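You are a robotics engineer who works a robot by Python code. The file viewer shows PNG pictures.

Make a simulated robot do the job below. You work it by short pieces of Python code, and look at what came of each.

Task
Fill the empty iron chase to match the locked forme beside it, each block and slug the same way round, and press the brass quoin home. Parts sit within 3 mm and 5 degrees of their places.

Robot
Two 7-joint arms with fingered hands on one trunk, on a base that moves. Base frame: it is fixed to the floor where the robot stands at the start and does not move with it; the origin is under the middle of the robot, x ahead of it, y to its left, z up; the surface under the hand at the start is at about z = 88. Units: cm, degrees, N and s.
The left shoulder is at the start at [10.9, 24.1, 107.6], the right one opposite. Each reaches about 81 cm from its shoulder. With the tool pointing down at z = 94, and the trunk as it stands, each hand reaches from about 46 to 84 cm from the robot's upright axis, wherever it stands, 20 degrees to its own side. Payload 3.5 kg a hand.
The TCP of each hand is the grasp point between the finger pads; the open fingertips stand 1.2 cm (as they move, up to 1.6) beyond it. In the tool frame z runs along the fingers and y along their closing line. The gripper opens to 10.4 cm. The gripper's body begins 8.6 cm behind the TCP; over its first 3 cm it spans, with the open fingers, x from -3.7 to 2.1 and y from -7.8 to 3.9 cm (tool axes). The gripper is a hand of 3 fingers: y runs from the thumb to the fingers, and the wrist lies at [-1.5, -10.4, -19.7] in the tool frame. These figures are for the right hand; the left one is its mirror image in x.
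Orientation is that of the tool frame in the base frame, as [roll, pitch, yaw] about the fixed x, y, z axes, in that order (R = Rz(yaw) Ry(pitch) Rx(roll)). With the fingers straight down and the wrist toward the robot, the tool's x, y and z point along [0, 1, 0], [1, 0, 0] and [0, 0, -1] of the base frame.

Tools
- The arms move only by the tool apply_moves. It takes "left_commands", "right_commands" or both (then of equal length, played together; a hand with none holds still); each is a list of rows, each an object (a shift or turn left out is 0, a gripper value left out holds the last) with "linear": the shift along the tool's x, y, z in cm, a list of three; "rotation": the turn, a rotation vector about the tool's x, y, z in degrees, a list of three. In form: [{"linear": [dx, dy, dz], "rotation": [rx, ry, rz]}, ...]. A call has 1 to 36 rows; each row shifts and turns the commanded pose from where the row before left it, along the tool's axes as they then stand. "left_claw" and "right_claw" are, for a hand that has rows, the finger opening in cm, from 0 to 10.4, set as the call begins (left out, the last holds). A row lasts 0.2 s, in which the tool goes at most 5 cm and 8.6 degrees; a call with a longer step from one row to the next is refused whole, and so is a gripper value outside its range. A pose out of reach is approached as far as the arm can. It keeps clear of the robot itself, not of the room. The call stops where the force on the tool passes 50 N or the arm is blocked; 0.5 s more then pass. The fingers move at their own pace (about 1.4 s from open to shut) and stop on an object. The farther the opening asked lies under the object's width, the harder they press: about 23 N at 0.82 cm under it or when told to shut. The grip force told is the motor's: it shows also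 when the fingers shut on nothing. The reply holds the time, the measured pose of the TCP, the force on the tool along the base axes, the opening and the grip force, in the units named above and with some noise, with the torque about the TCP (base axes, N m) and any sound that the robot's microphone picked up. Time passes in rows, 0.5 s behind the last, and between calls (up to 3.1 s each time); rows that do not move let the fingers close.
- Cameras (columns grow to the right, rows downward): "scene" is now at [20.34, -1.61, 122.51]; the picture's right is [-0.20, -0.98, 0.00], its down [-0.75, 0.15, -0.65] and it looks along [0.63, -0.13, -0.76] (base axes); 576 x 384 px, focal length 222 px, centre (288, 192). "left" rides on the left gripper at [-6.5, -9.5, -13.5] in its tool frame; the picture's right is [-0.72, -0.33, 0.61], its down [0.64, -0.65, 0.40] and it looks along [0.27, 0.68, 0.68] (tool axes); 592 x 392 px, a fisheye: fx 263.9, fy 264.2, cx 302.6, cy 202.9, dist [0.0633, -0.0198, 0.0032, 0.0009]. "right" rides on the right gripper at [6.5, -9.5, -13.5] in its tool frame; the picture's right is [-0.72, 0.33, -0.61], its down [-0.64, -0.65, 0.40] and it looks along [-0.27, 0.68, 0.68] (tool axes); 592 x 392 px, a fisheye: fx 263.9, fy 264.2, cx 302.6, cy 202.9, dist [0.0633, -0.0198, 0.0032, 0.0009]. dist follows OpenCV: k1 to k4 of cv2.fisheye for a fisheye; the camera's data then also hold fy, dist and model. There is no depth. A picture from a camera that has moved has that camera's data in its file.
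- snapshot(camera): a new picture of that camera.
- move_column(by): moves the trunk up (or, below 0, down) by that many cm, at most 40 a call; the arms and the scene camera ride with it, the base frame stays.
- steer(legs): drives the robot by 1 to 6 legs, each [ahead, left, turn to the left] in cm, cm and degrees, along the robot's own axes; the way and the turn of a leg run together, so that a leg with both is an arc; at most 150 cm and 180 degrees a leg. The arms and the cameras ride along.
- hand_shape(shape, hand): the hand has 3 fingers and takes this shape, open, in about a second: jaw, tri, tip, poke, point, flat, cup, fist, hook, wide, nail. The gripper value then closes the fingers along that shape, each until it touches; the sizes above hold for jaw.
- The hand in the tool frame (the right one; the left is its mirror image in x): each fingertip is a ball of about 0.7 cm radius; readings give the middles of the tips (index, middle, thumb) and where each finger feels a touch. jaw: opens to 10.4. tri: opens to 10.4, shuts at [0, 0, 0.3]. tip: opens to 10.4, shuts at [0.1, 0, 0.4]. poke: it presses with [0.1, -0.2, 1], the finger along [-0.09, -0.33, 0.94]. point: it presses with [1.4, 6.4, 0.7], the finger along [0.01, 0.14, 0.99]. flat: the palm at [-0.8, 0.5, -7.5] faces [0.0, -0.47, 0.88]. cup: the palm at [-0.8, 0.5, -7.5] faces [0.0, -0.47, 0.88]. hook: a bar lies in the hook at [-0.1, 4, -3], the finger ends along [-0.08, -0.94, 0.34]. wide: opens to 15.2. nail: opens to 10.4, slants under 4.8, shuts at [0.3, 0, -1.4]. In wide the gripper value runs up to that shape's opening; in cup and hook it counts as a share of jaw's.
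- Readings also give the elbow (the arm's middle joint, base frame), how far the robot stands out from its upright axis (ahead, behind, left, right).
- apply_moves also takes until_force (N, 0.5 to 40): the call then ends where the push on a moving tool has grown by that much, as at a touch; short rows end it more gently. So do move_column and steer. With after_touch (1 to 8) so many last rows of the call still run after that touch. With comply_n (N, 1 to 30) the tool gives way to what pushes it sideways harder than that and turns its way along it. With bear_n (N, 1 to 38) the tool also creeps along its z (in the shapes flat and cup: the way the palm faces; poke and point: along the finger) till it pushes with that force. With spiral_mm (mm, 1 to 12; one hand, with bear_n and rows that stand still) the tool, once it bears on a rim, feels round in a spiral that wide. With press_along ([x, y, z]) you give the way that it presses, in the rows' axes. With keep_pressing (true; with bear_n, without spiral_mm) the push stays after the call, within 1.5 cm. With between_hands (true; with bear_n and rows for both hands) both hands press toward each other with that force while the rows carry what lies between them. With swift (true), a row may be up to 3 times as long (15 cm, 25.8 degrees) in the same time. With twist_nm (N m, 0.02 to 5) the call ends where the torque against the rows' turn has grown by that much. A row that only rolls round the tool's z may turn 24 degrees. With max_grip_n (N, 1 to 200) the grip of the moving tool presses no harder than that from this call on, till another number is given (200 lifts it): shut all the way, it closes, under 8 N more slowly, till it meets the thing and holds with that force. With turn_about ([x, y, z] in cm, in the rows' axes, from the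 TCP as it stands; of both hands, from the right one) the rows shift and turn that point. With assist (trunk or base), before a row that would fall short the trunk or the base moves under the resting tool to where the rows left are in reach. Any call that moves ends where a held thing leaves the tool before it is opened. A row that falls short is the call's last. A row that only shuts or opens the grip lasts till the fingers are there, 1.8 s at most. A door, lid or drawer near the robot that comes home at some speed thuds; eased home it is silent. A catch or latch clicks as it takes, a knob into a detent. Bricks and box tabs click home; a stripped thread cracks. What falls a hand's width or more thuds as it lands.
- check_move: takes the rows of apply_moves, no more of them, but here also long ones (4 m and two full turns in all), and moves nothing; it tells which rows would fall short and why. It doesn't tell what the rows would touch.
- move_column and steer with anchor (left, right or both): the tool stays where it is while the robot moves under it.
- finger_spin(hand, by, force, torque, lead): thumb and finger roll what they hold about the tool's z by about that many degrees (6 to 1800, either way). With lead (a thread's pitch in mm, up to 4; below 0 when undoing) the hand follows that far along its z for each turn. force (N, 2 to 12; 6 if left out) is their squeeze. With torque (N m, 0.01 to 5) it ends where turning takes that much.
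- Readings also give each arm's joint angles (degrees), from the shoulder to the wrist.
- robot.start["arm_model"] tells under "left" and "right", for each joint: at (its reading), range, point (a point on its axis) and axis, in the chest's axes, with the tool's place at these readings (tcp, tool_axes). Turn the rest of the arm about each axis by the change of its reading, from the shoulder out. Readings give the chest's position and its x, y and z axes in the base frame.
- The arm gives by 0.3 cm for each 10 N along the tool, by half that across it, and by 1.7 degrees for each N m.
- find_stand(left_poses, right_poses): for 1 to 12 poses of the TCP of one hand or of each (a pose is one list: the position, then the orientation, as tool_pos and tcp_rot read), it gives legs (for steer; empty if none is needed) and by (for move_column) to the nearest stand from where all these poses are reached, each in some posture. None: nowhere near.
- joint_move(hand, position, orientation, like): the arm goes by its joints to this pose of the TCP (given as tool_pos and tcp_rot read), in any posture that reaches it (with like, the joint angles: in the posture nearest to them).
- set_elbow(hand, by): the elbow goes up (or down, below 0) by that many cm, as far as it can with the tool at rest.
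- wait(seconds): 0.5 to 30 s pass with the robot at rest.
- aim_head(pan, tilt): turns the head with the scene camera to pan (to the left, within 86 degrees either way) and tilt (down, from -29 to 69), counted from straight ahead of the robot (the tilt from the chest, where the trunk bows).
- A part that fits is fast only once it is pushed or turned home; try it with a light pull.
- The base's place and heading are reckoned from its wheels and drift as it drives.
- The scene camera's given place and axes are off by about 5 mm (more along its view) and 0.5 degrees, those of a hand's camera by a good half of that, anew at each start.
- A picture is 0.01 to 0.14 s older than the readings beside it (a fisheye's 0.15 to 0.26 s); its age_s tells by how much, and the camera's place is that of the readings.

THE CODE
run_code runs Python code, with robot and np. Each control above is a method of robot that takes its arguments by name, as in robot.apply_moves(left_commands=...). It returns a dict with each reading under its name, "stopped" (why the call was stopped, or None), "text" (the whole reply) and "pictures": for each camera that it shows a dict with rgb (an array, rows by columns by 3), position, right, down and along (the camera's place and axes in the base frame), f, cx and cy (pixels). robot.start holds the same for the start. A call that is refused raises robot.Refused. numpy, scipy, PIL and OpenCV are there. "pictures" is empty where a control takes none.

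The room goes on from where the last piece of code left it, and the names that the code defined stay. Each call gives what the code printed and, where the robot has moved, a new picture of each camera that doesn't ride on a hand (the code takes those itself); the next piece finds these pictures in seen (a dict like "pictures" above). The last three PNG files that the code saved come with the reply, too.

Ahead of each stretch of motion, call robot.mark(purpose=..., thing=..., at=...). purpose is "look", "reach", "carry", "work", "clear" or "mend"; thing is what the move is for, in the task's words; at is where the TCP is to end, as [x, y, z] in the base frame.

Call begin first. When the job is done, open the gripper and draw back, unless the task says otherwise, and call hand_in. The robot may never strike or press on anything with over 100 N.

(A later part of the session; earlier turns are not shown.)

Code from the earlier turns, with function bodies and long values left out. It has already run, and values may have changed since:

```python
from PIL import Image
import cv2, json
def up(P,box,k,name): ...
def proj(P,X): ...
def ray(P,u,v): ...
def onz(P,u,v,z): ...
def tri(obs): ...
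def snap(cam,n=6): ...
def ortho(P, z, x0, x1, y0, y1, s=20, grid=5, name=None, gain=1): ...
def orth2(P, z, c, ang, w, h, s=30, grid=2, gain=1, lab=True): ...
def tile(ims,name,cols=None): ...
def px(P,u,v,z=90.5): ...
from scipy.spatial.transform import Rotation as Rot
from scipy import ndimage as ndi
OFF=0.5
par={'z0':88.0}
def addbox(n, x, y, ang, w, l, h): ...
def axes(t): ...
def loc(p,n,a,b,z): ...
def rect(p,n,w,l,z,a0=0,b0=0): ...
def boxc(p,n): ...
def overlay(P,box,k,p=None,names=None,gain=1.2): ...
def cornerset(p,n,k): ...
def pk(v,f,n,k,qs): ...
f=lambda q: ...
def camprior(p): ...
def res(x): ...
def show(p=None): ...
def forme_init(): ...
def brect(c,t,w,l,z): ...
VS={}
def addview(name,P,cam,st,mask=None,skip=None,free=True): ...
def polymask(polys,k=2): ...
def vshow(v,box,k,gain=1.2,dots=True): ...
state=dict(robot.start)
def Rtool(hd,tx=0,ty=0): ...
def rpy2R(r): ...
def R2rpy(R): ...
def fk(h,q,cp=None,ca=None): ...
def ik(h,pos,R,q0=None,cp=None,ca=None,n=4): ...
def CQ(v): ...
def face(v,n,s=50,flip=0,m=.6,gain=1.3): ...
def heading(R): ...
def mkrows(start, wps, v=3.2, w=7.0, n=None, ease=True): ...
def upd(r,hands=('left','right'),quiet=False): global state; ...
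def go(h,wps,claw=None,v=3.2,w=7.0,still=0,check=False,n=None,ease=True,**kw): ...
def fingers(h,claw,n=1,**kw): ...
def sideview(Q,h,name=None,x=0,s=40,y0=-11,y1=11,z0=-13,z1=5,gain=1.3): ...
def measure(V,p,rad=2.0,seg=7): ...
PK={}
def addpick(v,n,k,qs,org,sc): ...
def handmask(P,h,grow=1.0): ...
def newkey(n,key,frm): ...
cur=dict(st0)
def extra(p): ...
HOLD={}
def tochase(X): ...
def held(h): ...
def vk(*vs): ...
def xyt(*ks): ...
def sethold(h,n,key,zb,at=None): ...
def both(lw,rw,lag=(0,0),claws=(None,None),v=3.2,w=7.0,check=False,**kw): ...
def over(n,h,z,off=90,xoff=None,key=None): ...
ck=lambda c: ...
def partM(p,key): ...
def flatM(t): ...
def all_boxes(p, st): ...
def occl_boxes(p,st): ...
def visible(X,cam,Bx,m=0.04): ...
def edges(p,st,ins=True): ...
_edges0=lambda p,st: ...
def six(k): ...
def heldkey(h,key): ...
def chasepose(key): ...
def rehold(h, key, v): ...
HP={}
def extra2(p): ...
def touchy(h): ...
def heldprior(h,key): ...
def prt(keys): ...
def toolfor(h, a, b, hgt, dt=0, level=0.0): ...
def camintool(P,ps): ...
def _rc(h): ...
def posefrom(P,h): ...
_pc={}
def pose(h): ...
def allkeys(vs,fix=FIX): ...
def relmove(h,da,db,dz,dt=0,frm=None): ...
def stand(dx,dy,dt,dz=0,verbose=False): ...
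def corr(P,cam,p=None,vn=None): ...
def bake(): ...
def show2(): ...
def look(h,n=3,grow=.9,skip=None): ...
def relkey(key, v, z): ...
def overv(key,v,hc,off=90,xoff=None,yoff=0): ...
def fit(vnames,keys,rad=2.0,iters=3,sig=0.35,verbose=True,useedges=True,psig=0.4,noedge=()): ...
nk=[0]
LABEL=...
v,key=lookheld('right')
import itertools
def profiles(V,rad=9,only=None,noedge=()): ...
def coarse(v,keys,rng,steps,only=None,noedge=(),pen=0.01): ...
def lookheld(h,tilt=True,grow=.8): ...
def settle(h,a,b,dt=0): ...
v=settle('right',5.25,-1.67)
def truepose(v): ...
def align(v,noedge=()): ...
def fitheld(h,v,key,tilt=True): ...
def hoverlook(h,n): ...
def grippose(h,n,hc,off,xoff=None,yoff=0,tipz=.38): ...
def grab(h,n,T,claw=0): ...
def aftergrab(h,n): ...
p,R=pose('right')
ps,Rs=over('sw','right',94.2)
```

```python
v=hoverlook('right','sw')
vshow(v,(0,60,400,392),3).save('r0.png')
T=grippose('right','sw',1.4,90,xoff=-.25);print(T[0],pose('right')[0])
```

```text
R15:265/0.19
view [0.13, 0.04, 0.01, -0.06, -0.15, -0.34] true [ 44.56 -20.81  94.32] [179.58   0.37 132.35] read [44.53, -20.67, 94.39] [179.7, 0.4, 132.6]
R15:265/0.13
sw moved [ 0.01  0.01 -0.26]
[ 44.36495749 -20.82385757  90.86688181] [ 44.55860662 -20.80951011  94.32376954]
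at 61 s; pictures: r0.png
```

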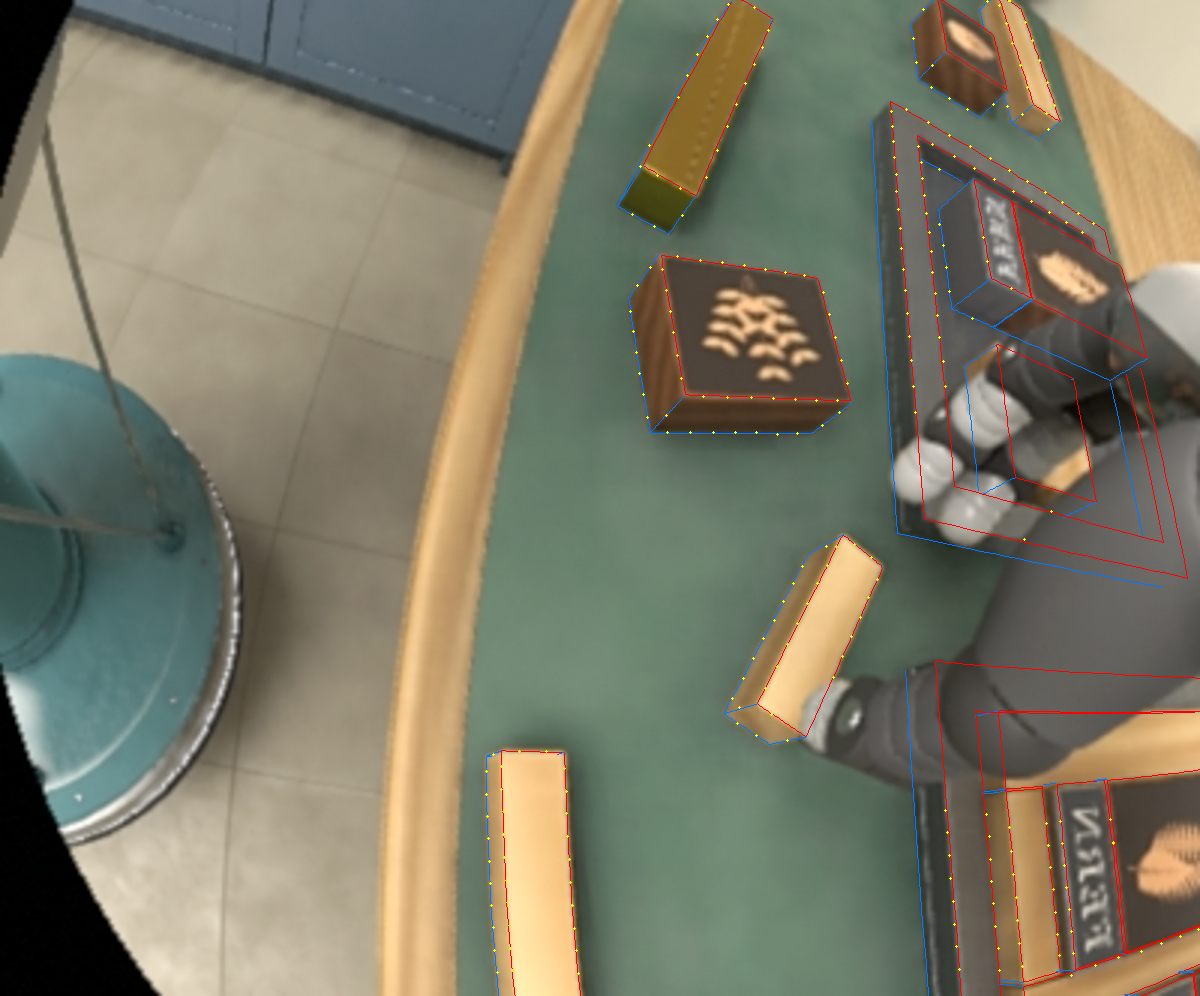

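```python
def grab(h,n,T,claw=0,pre=None,v=1.4):
    robot.mark(purpose='reach',thing=LABEL[n],at=T[0].tolist())
    go(h,[T],v=v,until_force=4,claw=pre)
    if state['stopped']: return
    fingers(h,claw,n=2);return aftergrab(h,n)
v=grab('right','sw',T,pre=6.6,v=.8)
vshow(v,(200,170,380,350),5).save('r.png')
```

```text
t 62.9 stopped: None chest [11.16, -1.06, 108.32]
right [ 44.21968397 -20.81269667  90.89806194] hd 43.09 rot [-179.5, 0.0, 133.2] F [0.6, 0.2, -0.6] T [0.01, 0.05, 0.0] open 6.61 grip 0.0 
   tips [[0.56, 4.02, 0.46], [-1.06, 4.02, 0.48], [-0.09, -4.1, 0.29]] q [102.7, 47.6, -82.2, 123.7, 82.6, -60.8, 17.2]
  > right joints allow a turn about the tool's z of: [180.0, -190.0]
t 64.6 stopped: None chest [11.16, -1.05, 108.32]
right [ 44.23638026 -20.78470438  90.95301247] hd 43.09 rot [-179.6, 0.0, 133.2] F [0.4, 0.1, 1.2] T [-0.01, -0.01, 0.01] open 3.84 grip 23.0 
   tips [[0.59, 1.46, 0.25], [-1.29, 3.43, 0.56], [0.17, -2.72, 0.21]] q [102.8, 47.6, -82.1, 123.7, 82.6, -60.8, 17.2]
  > left_mean force: [0.0, -0.01, -0.1]
  > right_mean force: [-0.24, 0.18, 0.51]
  > right_touch: [[0.12, 1.31, 0.08], [-1.23, 3.21, 0.52], [0.08, -2.32, 0.24]]
  > right joints allow a turn about the tool's z of: [180.0, -190.0]
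R16:255/0.20
view [0.01, -0.09, -0.17, 0.01, 0.13, 0.05] true [ 44.21 -20.86  90.76] [-1.7968e+02 -1.6000e-01  1.3313e+02] read [44.25, -20.76, 90.89] [-179.6, 0.0, 133.2]
R16:261/0.25
sw_4.x=44.55(1.23) sw_4.y=-21.15(0.86) sw_4.t=-55.53(0.91)
part bottom middle in tool [-0.44  0.06  1.67] turn -98.66
touch y -0.030000000000000027
at 65 s; pictures: scene, r.png
```

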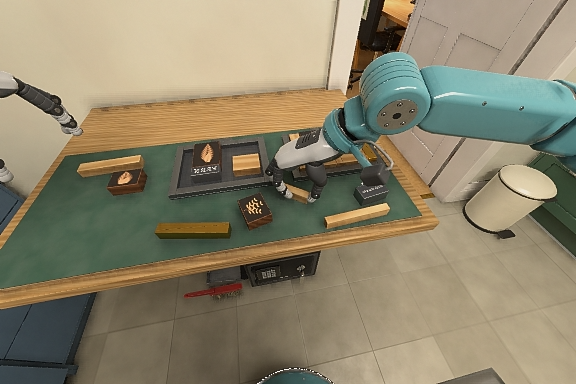

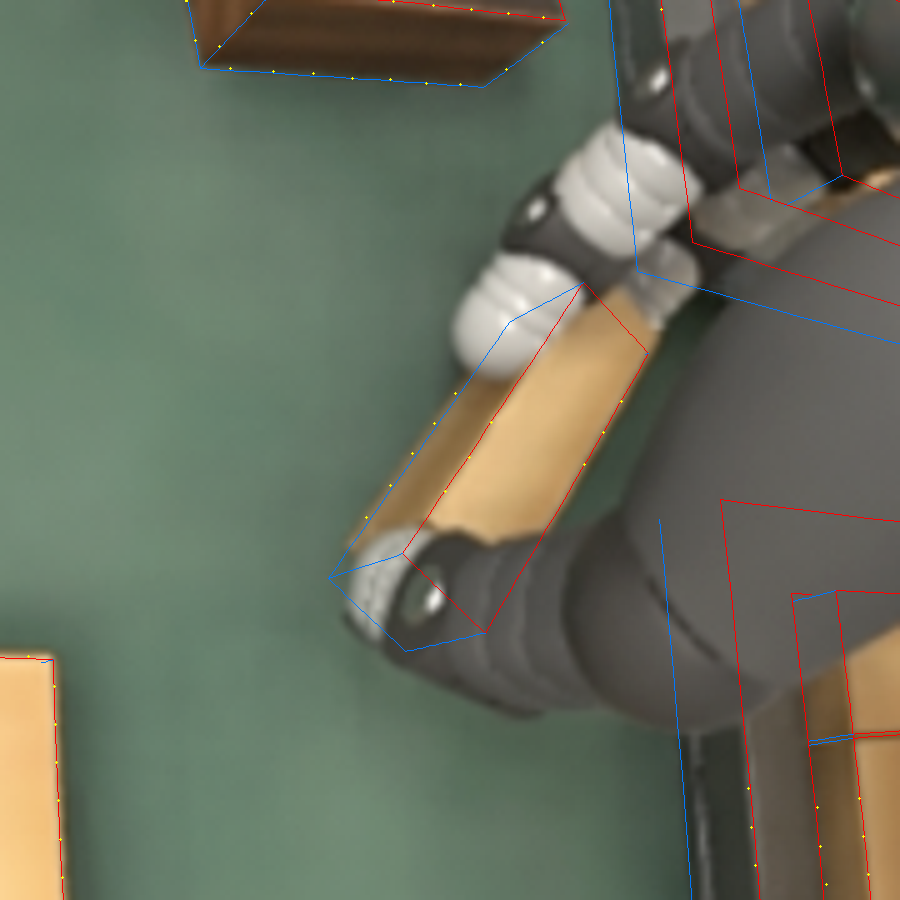

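```python
vprev=v
HOLD['right']['p']=np.array([-.45,.42,1.67])
p,R=pose('right')
robot.mark(purpose='carry',thing='small wood spacer',at=toolfor('right',-2.93,-5.2,2.8)[0].tolist())
go('right',[(p+[0,0,1.3],R)],n=3,still=2)
Rr=snap('right',3)
tile([Image.fromarray(P['rgb']).crop((250,190,360,320)).resize((660,780),Image.BICUBIC) for P in(VS[vprev]['P'],Rr)],'r.png')
```

```text
t 65.9 stopped: None chest [11.17, -1.06, 108.32]
right [ 44.21616121 -20.83692494  92.11459348] hd 43.09 rot [-179.6, 0.0, 133.1] F [0.0, 0.0, -0.3] T [0.03, -0.01, -0.03] open 3.88 grip 23.7 
   tips [[0.59, 1.46, 0.25], [-1.2, 3.57, 0.5], [0.02, -2.72, 0.17]] q [104.0, 47.4, -81.0, 123.4, 84.5, -62.2, 17.1]
  > left_mean force: [-0.38, 0.27, -0.44]
  > right_mean force: [-0.37, 0.17, -0.09]
  > right_touch: [[0.13, 1.34, 0.13], [-1.22, 3.23, 0.49], [-0.01, -2.18, 0.32]]
  > right joints allow a turn about the tool's z of: [180.0, -180.0]
at 66 s; pictures: scene, r.png
```

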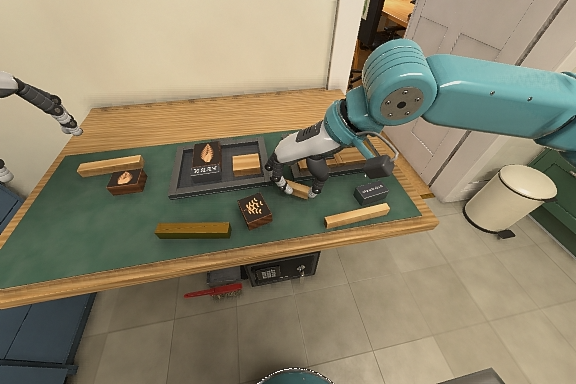

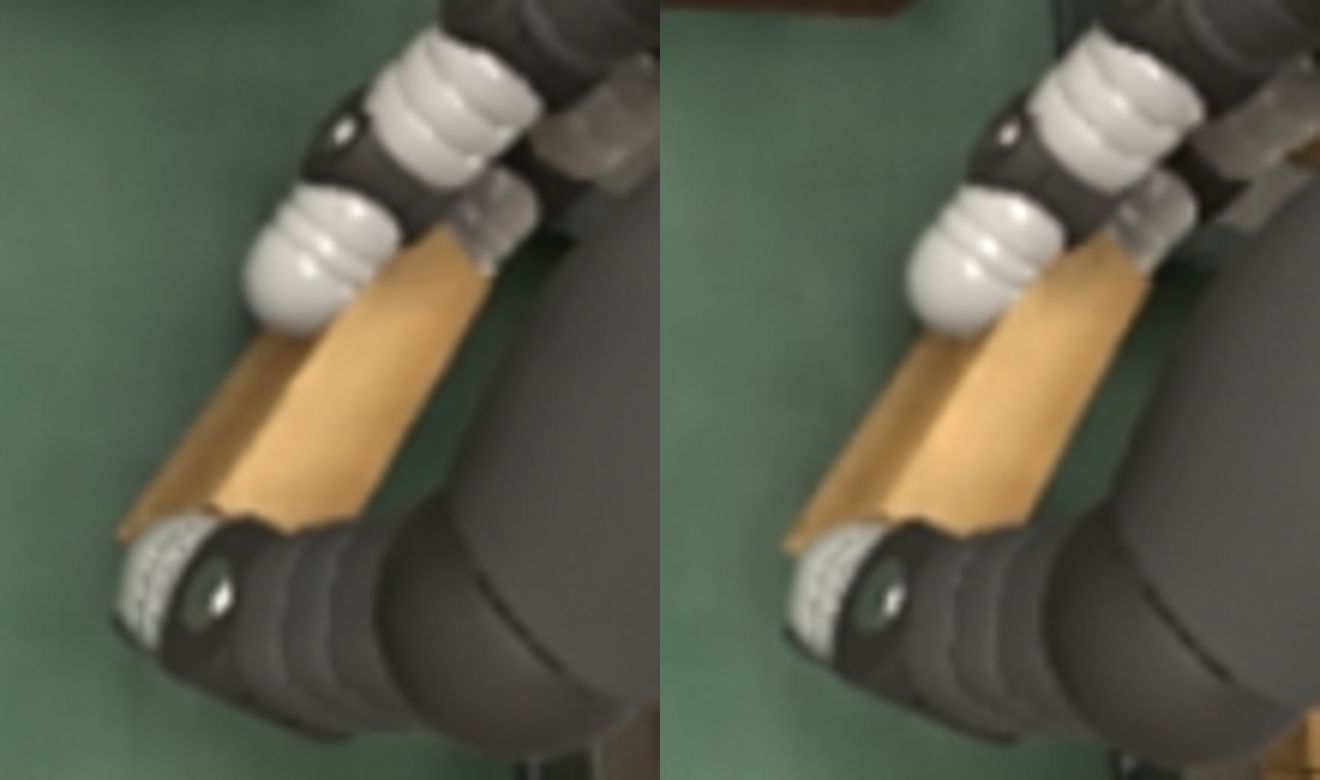

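```python
def rehold(h,key):
    p,R=pose(h);X=np.array([par[key+'.x'],par[key+'.y'],par['z0']+par['hf']+par[key+'.dz']])
    HOLD[h].update(p=R.T@(X-p),R=R.T@partM(par,key));print('in tool',HOLD[h]['p'].round(2),'up',HOLD[h]['R'][:,2].round(3),'turn',round(heading(R@HOLD[h]['R'])-heading(R),2))
def pickfit(h,v,key,tops,bots,org,sc):
    n=HOLD[h]['n'];PK.clear();addpick(v,n,'t',tops,org,sc);addpick(v,n,'b',bots,org,sc)
    fit([v],six(key),iters=1,noedge=(n,),verbose=False);print('picks',chasepose(key));fit([v],six(key),rad=1.3,iters=2);print('edges',chasepose(key),[round(float(fit.sd[k]),2) for k in six(key)]);PK.clear()
nk[0]+=1;key='sw_%d'%nk[0];heldkey('right',key);HP.clear();v=look('right',grow=.72);align(v,('sw',));heldkey('right',key)
HP[key]=('sw',pose('right'),0.5,1.72-1.83*.6)
pickfit('right',v,key,[(490,280),(452,238),(215,510)],[(123,548)],(250,190),6);rehold('right',key)
vshow(v,(250,190,360,320),7).save('r.png')
```

```text
R17:262/0.20
view [-0.01, -0.07, -0.08, 0.05, 0.1, 0.02] true [ 44.18 -20.89  92.02] [-179.63   -0.19  133.1 ] read [44.14, -20.82, 92.18] [-179.6, 0.0, 133.1]
picks (array([ 13.84, -11.41]), 'turn -33.28', 'dz 0.89 ra 0.5 rb -2.8')
R17:254/0.20
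edges (array([ 13.86, -11.4 ]), 'turn -32.83', 'dz 0.89 ra -0.2 rb -2.8') [0.07, 0.05, 0.7, 0.07, 1.72, 1.22]
in tool [-0.38  0.5   1.64] up [-0.003  0.042 -0.999] turn -94.28
at 66 s; pictures: r.png
```

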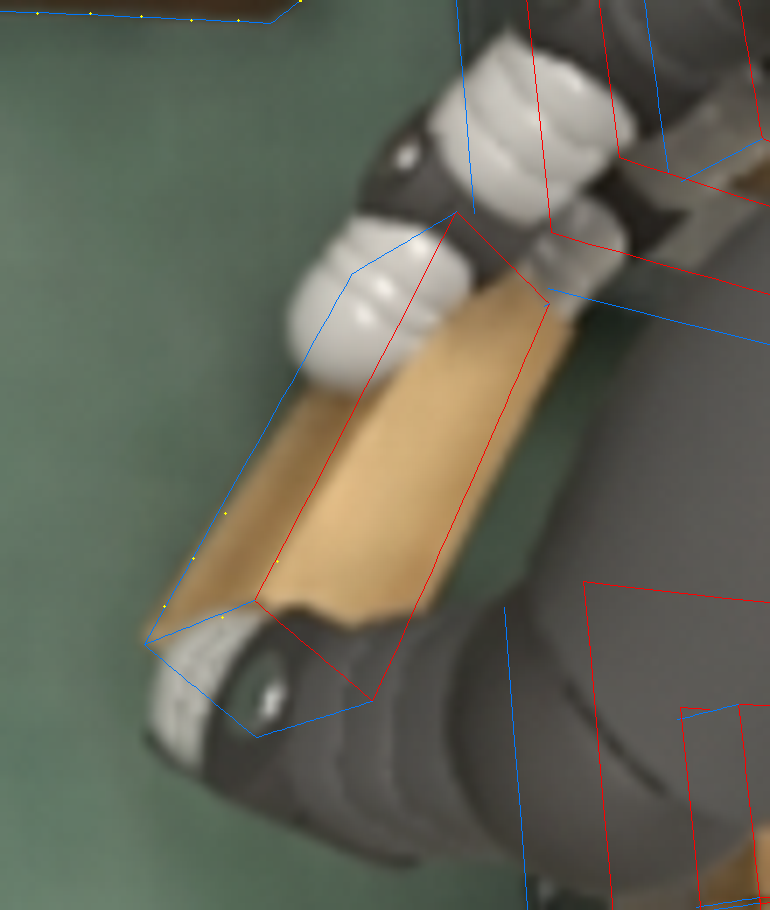

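```python
m=VS[v]['mask'];m2=np.zeros(m.shape,np.uint8);cv2.fillPoly(m2,[np.round(np.array([(130,640),(300,410),(380,410),(470,330),(590,330),(590,380),(460,590),(250,590)])/7+[250,190]).astype(np.int32)],1);VS[v]['mask']=m&(m2==0)
pickfit('right',v,key,[(576,327),(255,596)],[(144,642)],(250,190),7);rehold('right',key)
vshow(v,(250,190,360,320),7).save('r.png')
```

```text
picks (array([ 13.97, -11.23]), 'turn -36.85', 'dz 0.92 ra 0.7 rb -1.8')
R17:264/0.20
edges (array([ 13.93, -11.26]), 'turn -36.59', 'dz 0.88 ra -1.2 rb -1.7') [0.06, 0.04, 0.68, 0.07, 1.19, 1.33]
in tool [-0.54  0.5   1.65] up [-0.022  0.019 -1.   ] turn -98.05
at 66 s; pictures: r.png
```

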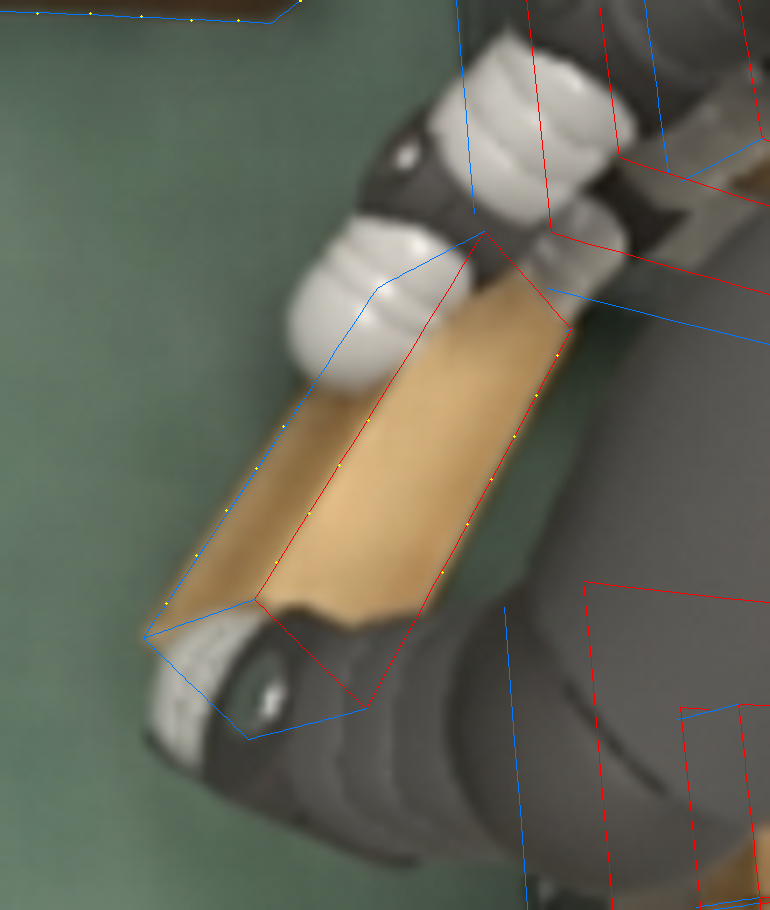

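```python
p,R=pose('right');T=toolfor('right',-2.93,-5.45,1.55);print(T[0],heading(T[1]))
robot.mark(purpose='carry',thing='small wood spacer',at=T[0].tolist())
wps=[(p+[0,.3,2.0],R),((p+T[0])/2*[1,1,0]+[0,0,94.9],Rtool(63)),(T[0]+[-.3,0,1.6],T[1]),T]
go('right',wps,v=2.2,w=5.5)
v,key=lookheld('right',grow=.72)
vshow(v,(200,140,400,360),4.5).save('r.png')
```

```text
[55.11096246 -7.16568471 92.67831581] 79.7041014667082
t 68.8 stopped: None chest [11.22, -1.07, 108.24]
right [55.07359342 -6.96609759 92.76320625] hd 79.81 rot [-179.8, 0.3, 169.9] F [0.8, 0.2, 0.7] T [-0.04, 0.03, 0.0] open 3.78 grip 23.4 
   tips [[0.59, 1.46, 0.25], [-1.2, 3.57, 0.5], [-0.08, -2.72, 0.31]] q [102.5, 8.5, -77.3, 74.5, 104.6, -70.2, -34.0]
  > right_touch: [[-0.04, 1.36, 0.25], [-1.17, 3.18, 0.47], [-0.1, -2.4, 0.31]]
  > right joints allow a turn about the tool's z of: [160.0, -50.0]
R18:250/0.08
view [-0.04, -0.04, 0.02, 0.13, 0.14, -0.13] true [55.02 -6.99 92.78] [-1.7993e+02  2.0000e-02  1.6969e+02] read [55.04, -6.8, 92.75] [-179.8, 0.3, 169.9]
by hand pose (array([-3.06, -5.59]), 'turn -0.02', 'dz 1.66 ra -1.0 rb -1.3')
R18:249/0.08
R18:246/0.08
by picture (array([-2.33, -5.45]), 'turn -2.04', 'dz 1.67 ra 2.2 rb -9.0') [0.08, 0.12, 1.68, 0.09, 2.64, 4.48]
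at 69 s; pictures: scene, r.png
```

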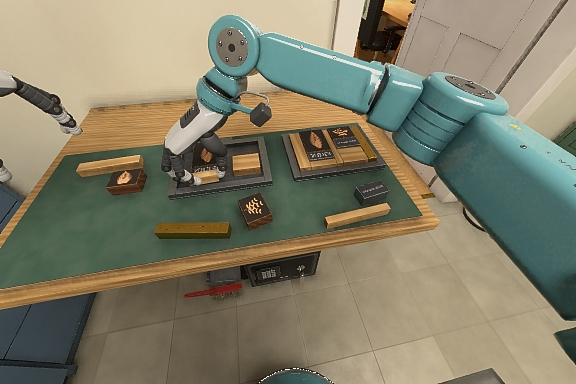

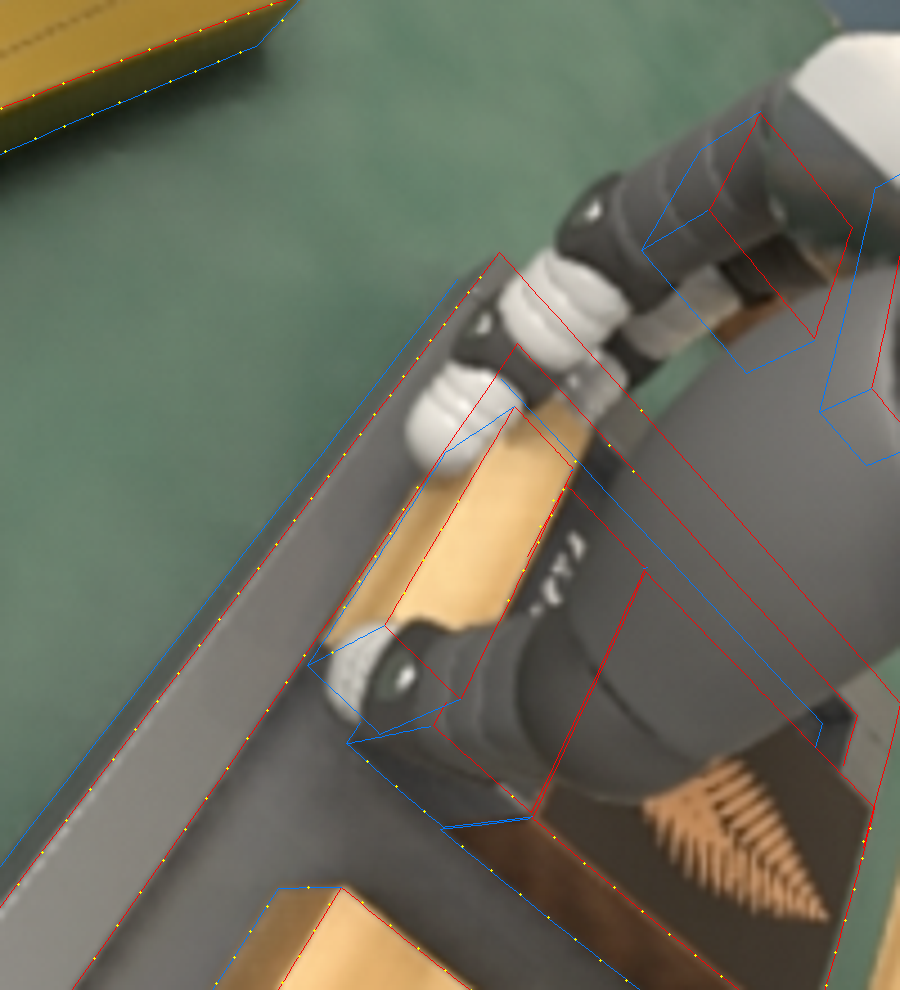

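```python
heldkey('right',key);print(chasepose(key))
tile([vshow(u,(250,190,360,320),6,dots=False) for u in('R17',v)],'r.png')
```

```text
(array([-3.06, -5.59]), 'turn -0.02', 'dz 1.66 ra -1.0 rb -1.3')
at 69 s; pictures: r.png
```

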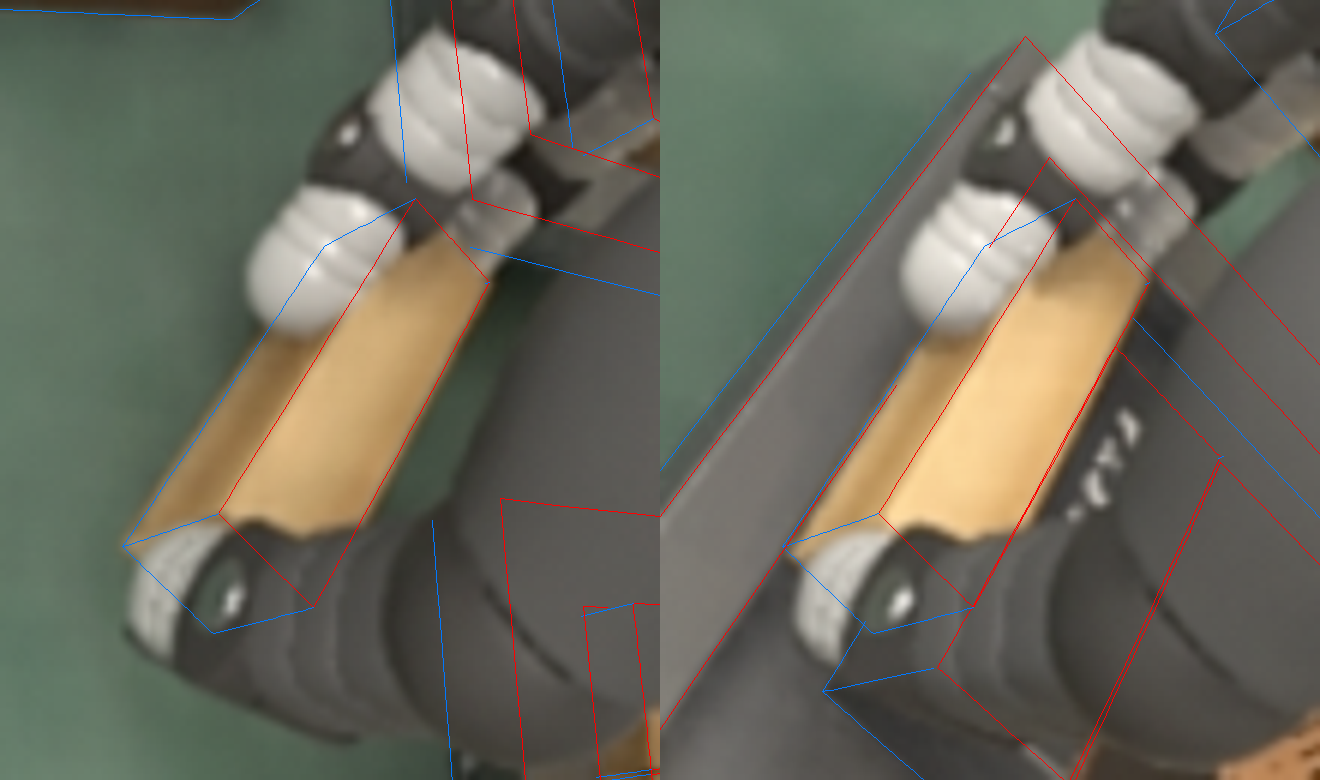

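```python
VS[v]['mask']=VS[v]['mask']&(m2==0);VS[v]['skip']=[('slugF','t')]
HP.clear();HP[key]=('sw',pose('right'),0.43,1.72-1.83*.6)
pickfit('right',v,key,[(490,284),(224,523)],[(131,557)],(250,190),6);rehold('right',key)
vshow(v,(250,190,360,320),7).save('r.png')
```

```text
picks (array([-3.03, -5.49]), 'turn 0.89', 'dz 1.65 ra -0.1 rb -1.8')
R18:243/0.08
edges (array([-2.99, -5.49]), 'turn 1.08', 'dz 1.64 ra 1.2 rb -2.5') [0.07, 0.06, 0.68, 0.07, 1.78, 1.36]
in tool [-0.63  0.41  1.67] up [ 0.016  0.044 -0.999] turn -96.92
at 69 s; pictures: r.png
```

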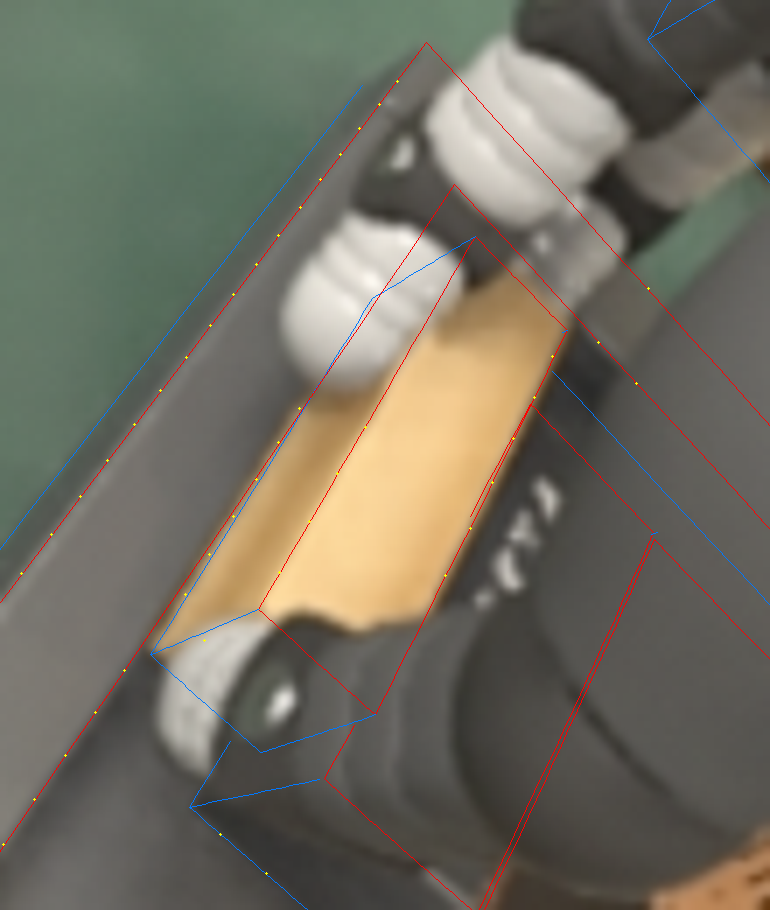

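```python
T0=relmove('right',.05,.37,-.3,-.7);T1=relmove('right',.05,.37,-1.5,-.7)
robot.mark(purpose='carry',thing='small wood spacer',at=T1[0].tolist())
rows=mkrows(pose('right'),[T0],n=3,ease=False)+mkrows(T0,[T1],n=8,ease=False)
upd(robot.apply_moves(right_commands=rows,until_force=2.5),('right',))
nk[0]+=1;key='sw_%d'%nk[0];heldkey('right',key);HP.clear();v=look('right',grow=.72,skip=[('slugF','t')]);align(v,('sw',));heldkey('right',key);print(chasepose(key))
vshow(v,(230,170,380,340),6).save('r.png')
```

```text
t 71.3 stopped: stopped in row 10 (right hand): the force on the tool changed by as much as was asked; the commanded pose now lies on the row's line, as far along as the tool got chest [11.19, -1.07, 108.24]
right [55.37868274 -7.28486439 91.80697447] hd 79.16 rot [179.9, -0.2, 169.2] F [0.4, -0.2, 1.2] T [0.03, 0.04, -0.01] open 3.73 grip 22.5 
   tips [[0.61, 1.6, 0.27], [-1.28, 3.58, 0.38], [0.04, -2.67, 0.28]] q [101.3, 8.3, -77.4, 73.3, 104.2, -69.7, -34.9]
  > right_touch: [[0.4, 1.53, 0.62], [-1.11, 3.24, 0.48], [-0.03, -2.37, 0.32]]
  > right joints allow a turn about the tool's z of: [160.0, -40.0]
  > stopped in row 10 (right hand): the force on the tool changed by as much as was asked; the commanded pose now lies on the row's line, as far along as the tool got
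R19:252/0.08
view [0.04, 0.09, -0.14, 0.11, 0.01, -0.03] true [55.42 -7.17 91.68] [179.84  -0.4  169.13] read [55.34, -7.07, 91.74] [179.9, -0.2, 169.2]
(array([-2.95, -5.05]), 'turn 0.55', 'dz 0.53 ra 0.8 rb -2.3')
at 71 s; pictures: scene, r.png
```

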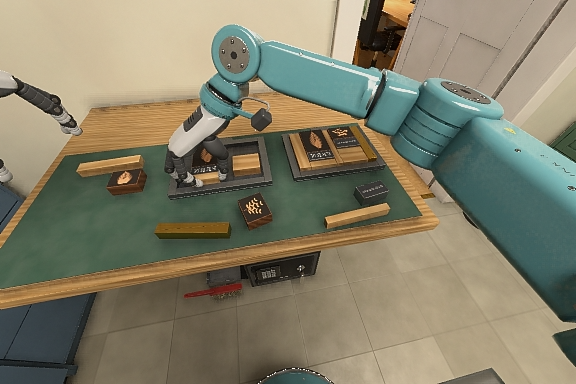

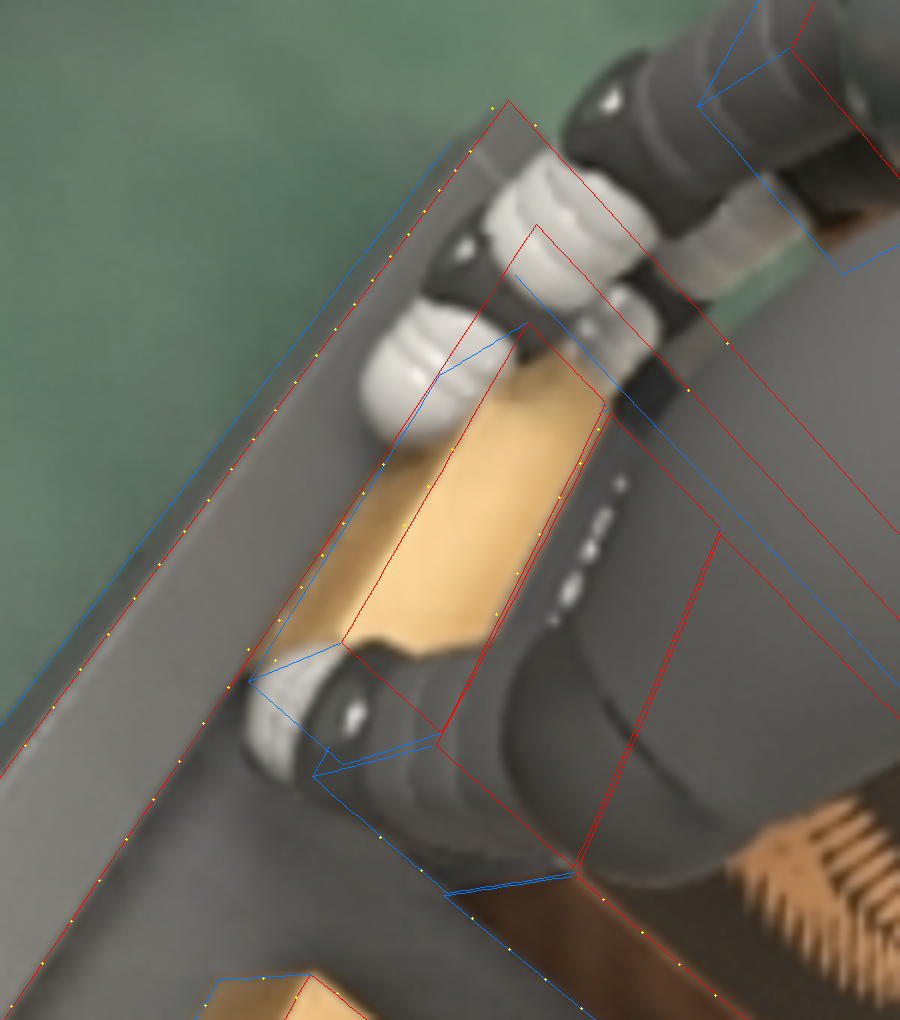

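```python
p,R=pose('right')
robot.mark(purpose='clear',thing='small wood spacer',at=(p+[0,0,3.5]).tolist())
Z=lambda d:dict(linear=[0,0,-d],rotation=[0,0,0])
upd(robot.apply_moves(right_commands=[Z(0),Z(.08),Z(.08),Z(.05),Z(.1),Z(.6),Z(1.4),Z(1.2)],right_claw=6.7),('right',))
v=settle('right',-2.95,-5.15)
vshow(v,(130,150,400,392),4).save('r.png')
```

```text
t 74.6 stopped: None chest [11.2, -1.07, 108.24]
right [55.41745995 -7.19901557 95.20772828] hd 79.15 rot [-180.0, -0.2, 169.2] F [-0.1, -0.1, -0.1] T [-0.01, 0.0, 0.03] open 6.76 grip 0.1 
   tips [[0.65, 4.09, 0.33], [-1.07, 4.17, 0.43], [-0.03, -4.23, 0.26]] q [104.4, 7.5, -75.1, 71.9, 105.7, -73.1, -33.8]
  > right joints allow a turn about the tool's z of: [160.0, -40.0]
R20:269/0.10
view [0.0, 0.01, -0.15, 0.03, 0.1, -0.06] true [55.4  -7.19 95.05] [179.92  -0.31 169.1 ] read [55.44, -7.12, 95.4] [-180.0, -0.2, 169.2]
R20:257/0.12
sw (array([-3.04, -5.08]), 'turn 0.74', 'dz 0.00 ra 0.0 rb 0.0')
at 75 s; pictures: scene, r.png
```

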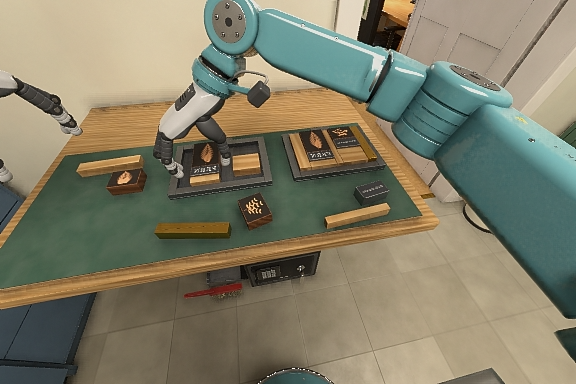

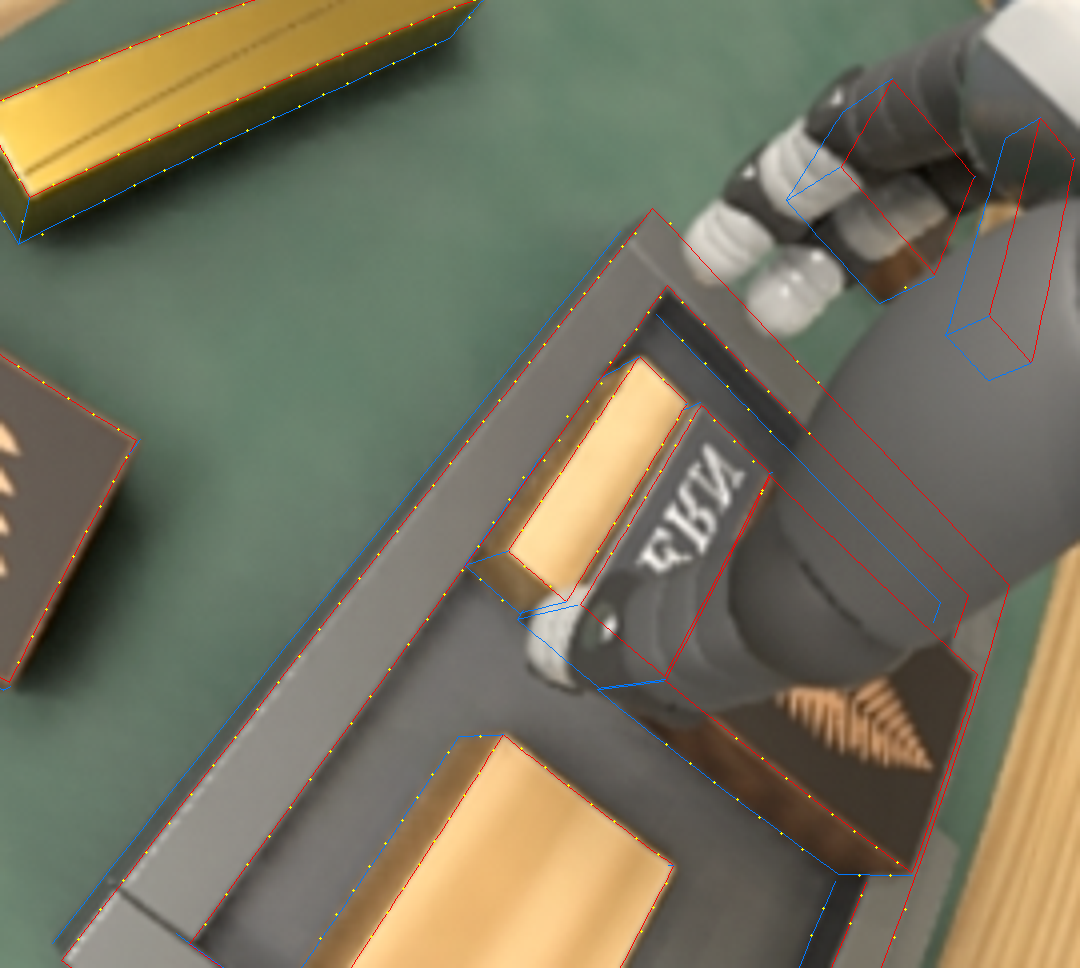

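```python
p,R=pose('right');ps,Rs=over('slugT','right',95.0)
robot.mark(purpose='reach',thing='text slug',at=ps.tolist())
wps=[((p+ps)/2*[1,1,0]+[0,0,96.5],Rs),(ps,Rs)]
go('right',wps+[(ps-[0,0,4],Rs)],check=True)
go('right',wps,claw=7.1)
v=look('right',n=6);VS[v]['skip']=['fslugT','fcone','fww','fquoin'];align(v,('slugT','fslugT','fcone','fww','fquoin'));VS[v]['skip']=None
coarse(v,xyt('slugT'),np.array([.4,.4,3.]),[17,17,13],only='slugT');fit([v],xyt('slugT')+['slugT.l'],rad=1.8,iters=2);prt(xyt('slugT')+['slugT.l'])
vshow(v,(130,130,500,392),3.5).save('r.png')
tile([face(v,'fslugT',70),face(v,'slugT',70),face(v,'slugT',70,flip=180)],'a.png')
```

```text
13 every row is in reach
right fingertips at the last pose, as now bent (base frame): [[37.8, -29.4, 90.8], [39.5, -29.7, 90.9], [37.0, -37.7, 91.0]]
t 77.4 stopped: None chest [11.19, -1.07, 108.26]
right [ 37.61582034 -33.72938538  95.18578149] hd 80.38 rot [180.0, 0.4, 170.4] F [-0.1, -1.1, 0.3] T [0.02, -0.01, 0.0] open 7.07 grip 0.0 
   tips [[0.64, 4.15, 0.36], [-1.12, 4.35, 0.47], [0.0, -4.26, 0.33]] q [95.1, 63.8, -64.3, 110.4, 120.7, -83.6, -49.6]
  > right joints allow a turn about the tool's z of: [220.0, -140.0]
R21:96/0.20
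view [0.14, 0.1, -0.14, 0.15, -0.37, 0.01] true [ 37.84 -33.59  95.13] [179.74   0.59 170.39] read [37.61, -33.72, 95.28] [180.0, 0.4, 170.4]
R21:133/0.18
slugT.x=37.76(0.02) slugT.y=-33.62(0.02) slugT.t=-9.05(0.49) slugT.l=2.95(0.03)
at 77 s; pictures: scene, r.png, a.png
```

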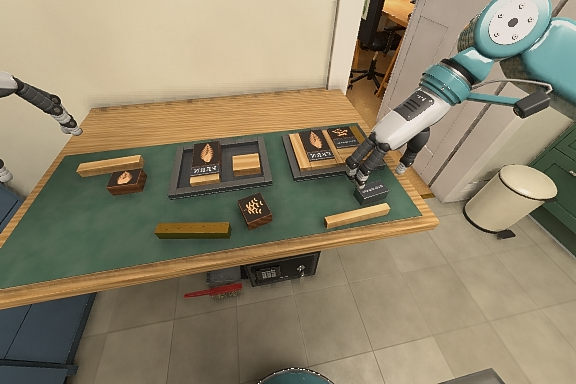

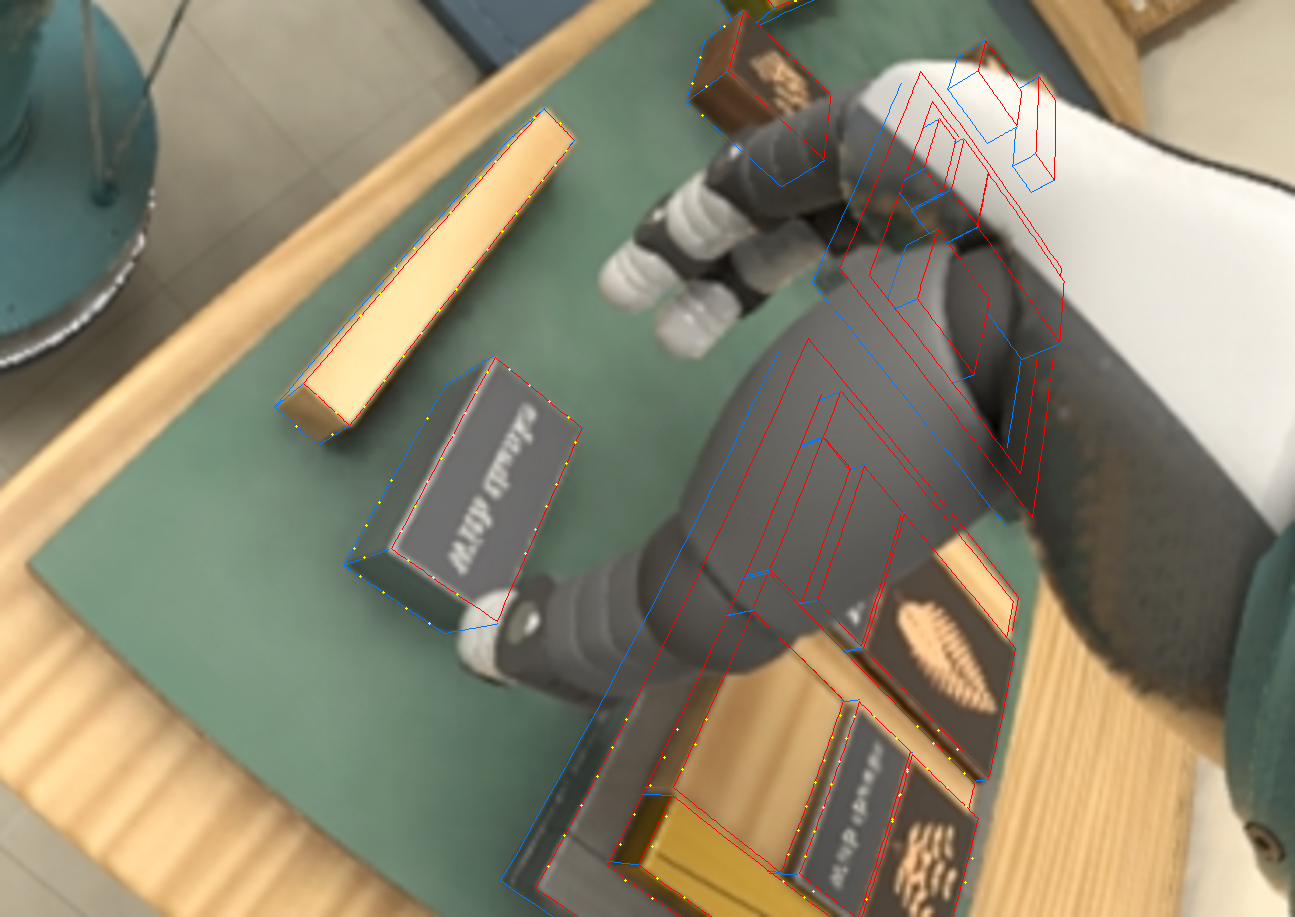

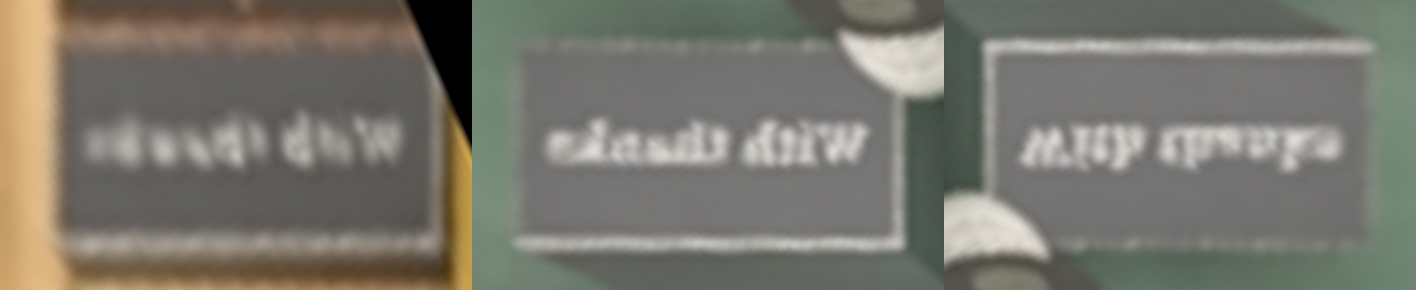

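```python
par.update({'fww.b':-3.75,'fslugT.b':0.0,'fcone.b':3.75})
ks=[n+c for n in('fww','fslugT','fcone','fquoin','freg') for c in('.a','.b')]
fit([v,'S9','R0'],ks+vk(v),rad=2,iters=3);prt(ks)
tile([Image.fromarray(VS[v]['P']['rgb']).crop((260,320,420,392)).resize((1280,576),Image.BICUBIC),vshow(v,(260,320,420,392),8)],'a.png',1)
_pc[('right',state['time'])]=truepose(v)
v=grab('right','slugT',grippose('right','slugT',1.65,90))
vshow(v,(200,170,380,350),4).save('r.png')
```

```text
R21:139/0.13 S9:248/0.13 R0:252/0.13
fww.a=3.53(0.05) fww.b=-3.71(0.03) fslugT.a=3.54(0.04) fslugT.b=0.03(0.04) fcone.a=3.54(0.04) fcone.b=3.74(0.05) fquoin.a=7.52(0.03) fquoin.b=0.01(0.05) freg.a=0.14(0.03) freg.b=0.02(0.08)
t 79.5 stopped: None chest [11.21, -1.07, 108.25]
right [ 37.29542385 -33.72705094  91.20881769] hd 81.16 rot [-179.7, -0.1, 171.3] F [0.1, 0.9, 0.5] T [-0.08, 0.01, -0.02] open 7.07 grip 0.1 
   tips [[0.64, 4.15, 0.36], [-1.12, 4.35, 0.47], [0.0, -4.26, 0.33]] q [90.0, 64.7, -65.9, 111.8, 117.6, -80.2, -52.8]
  > right joints allow a turn about the tool's z of: [80.0, -140.0]
t 81.4 stopped: None chest [11.2, -1.07, 108.26]
right [ 37.4152613  -33.7078091   91.27400819] hd 81.19 rot [-179.7, 0.0, 171.2] F [-0.4, 0.8, -0.1] T [-0.01, -0.01, 0.03] open 4.69 grip 23.2 
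   tips [[0.52, 3.26, 0.39], [-1.17, 3.18, 0.37], [-0.09, -3.16, 0.31]] q [89.9, 64.8, -65.8, 111.9, 117.6, -80.1, -52.7]
  > left_mean force: [0.25, -0.1, -0.05]
  > right_mean force: [0.06, 0.28, 0.04]
  > right_touch: [[0.61, 2.83, 0.43], [-1.13, 2.82, 0.35], [-0.01, -2.82, 0.28]]
  > right joints allow a turn about the tool's z of: [80.0, -140.0]
R22:131/0.18
view [0.01, -0.07, -0.17, -0.0, -0.01, -0.02] true [ 37.43 -33.78  91.11] [-179.62   -0.21  171.16] read [37.35, -33.65, 91.16] [-179.7, 0.0, 171.2]
R22:133/0.13
slugT_9.x=37.74(0.01) slugT_9.y=-33.79(0.04) slugT_9.t=-8.45(0.51)
part bottom middle in tool [-0.32  0.05  2.02] turn -89.61
touch y 0.0025000000000001688
at 81 s; pictures: scene, a.png, r.png
```

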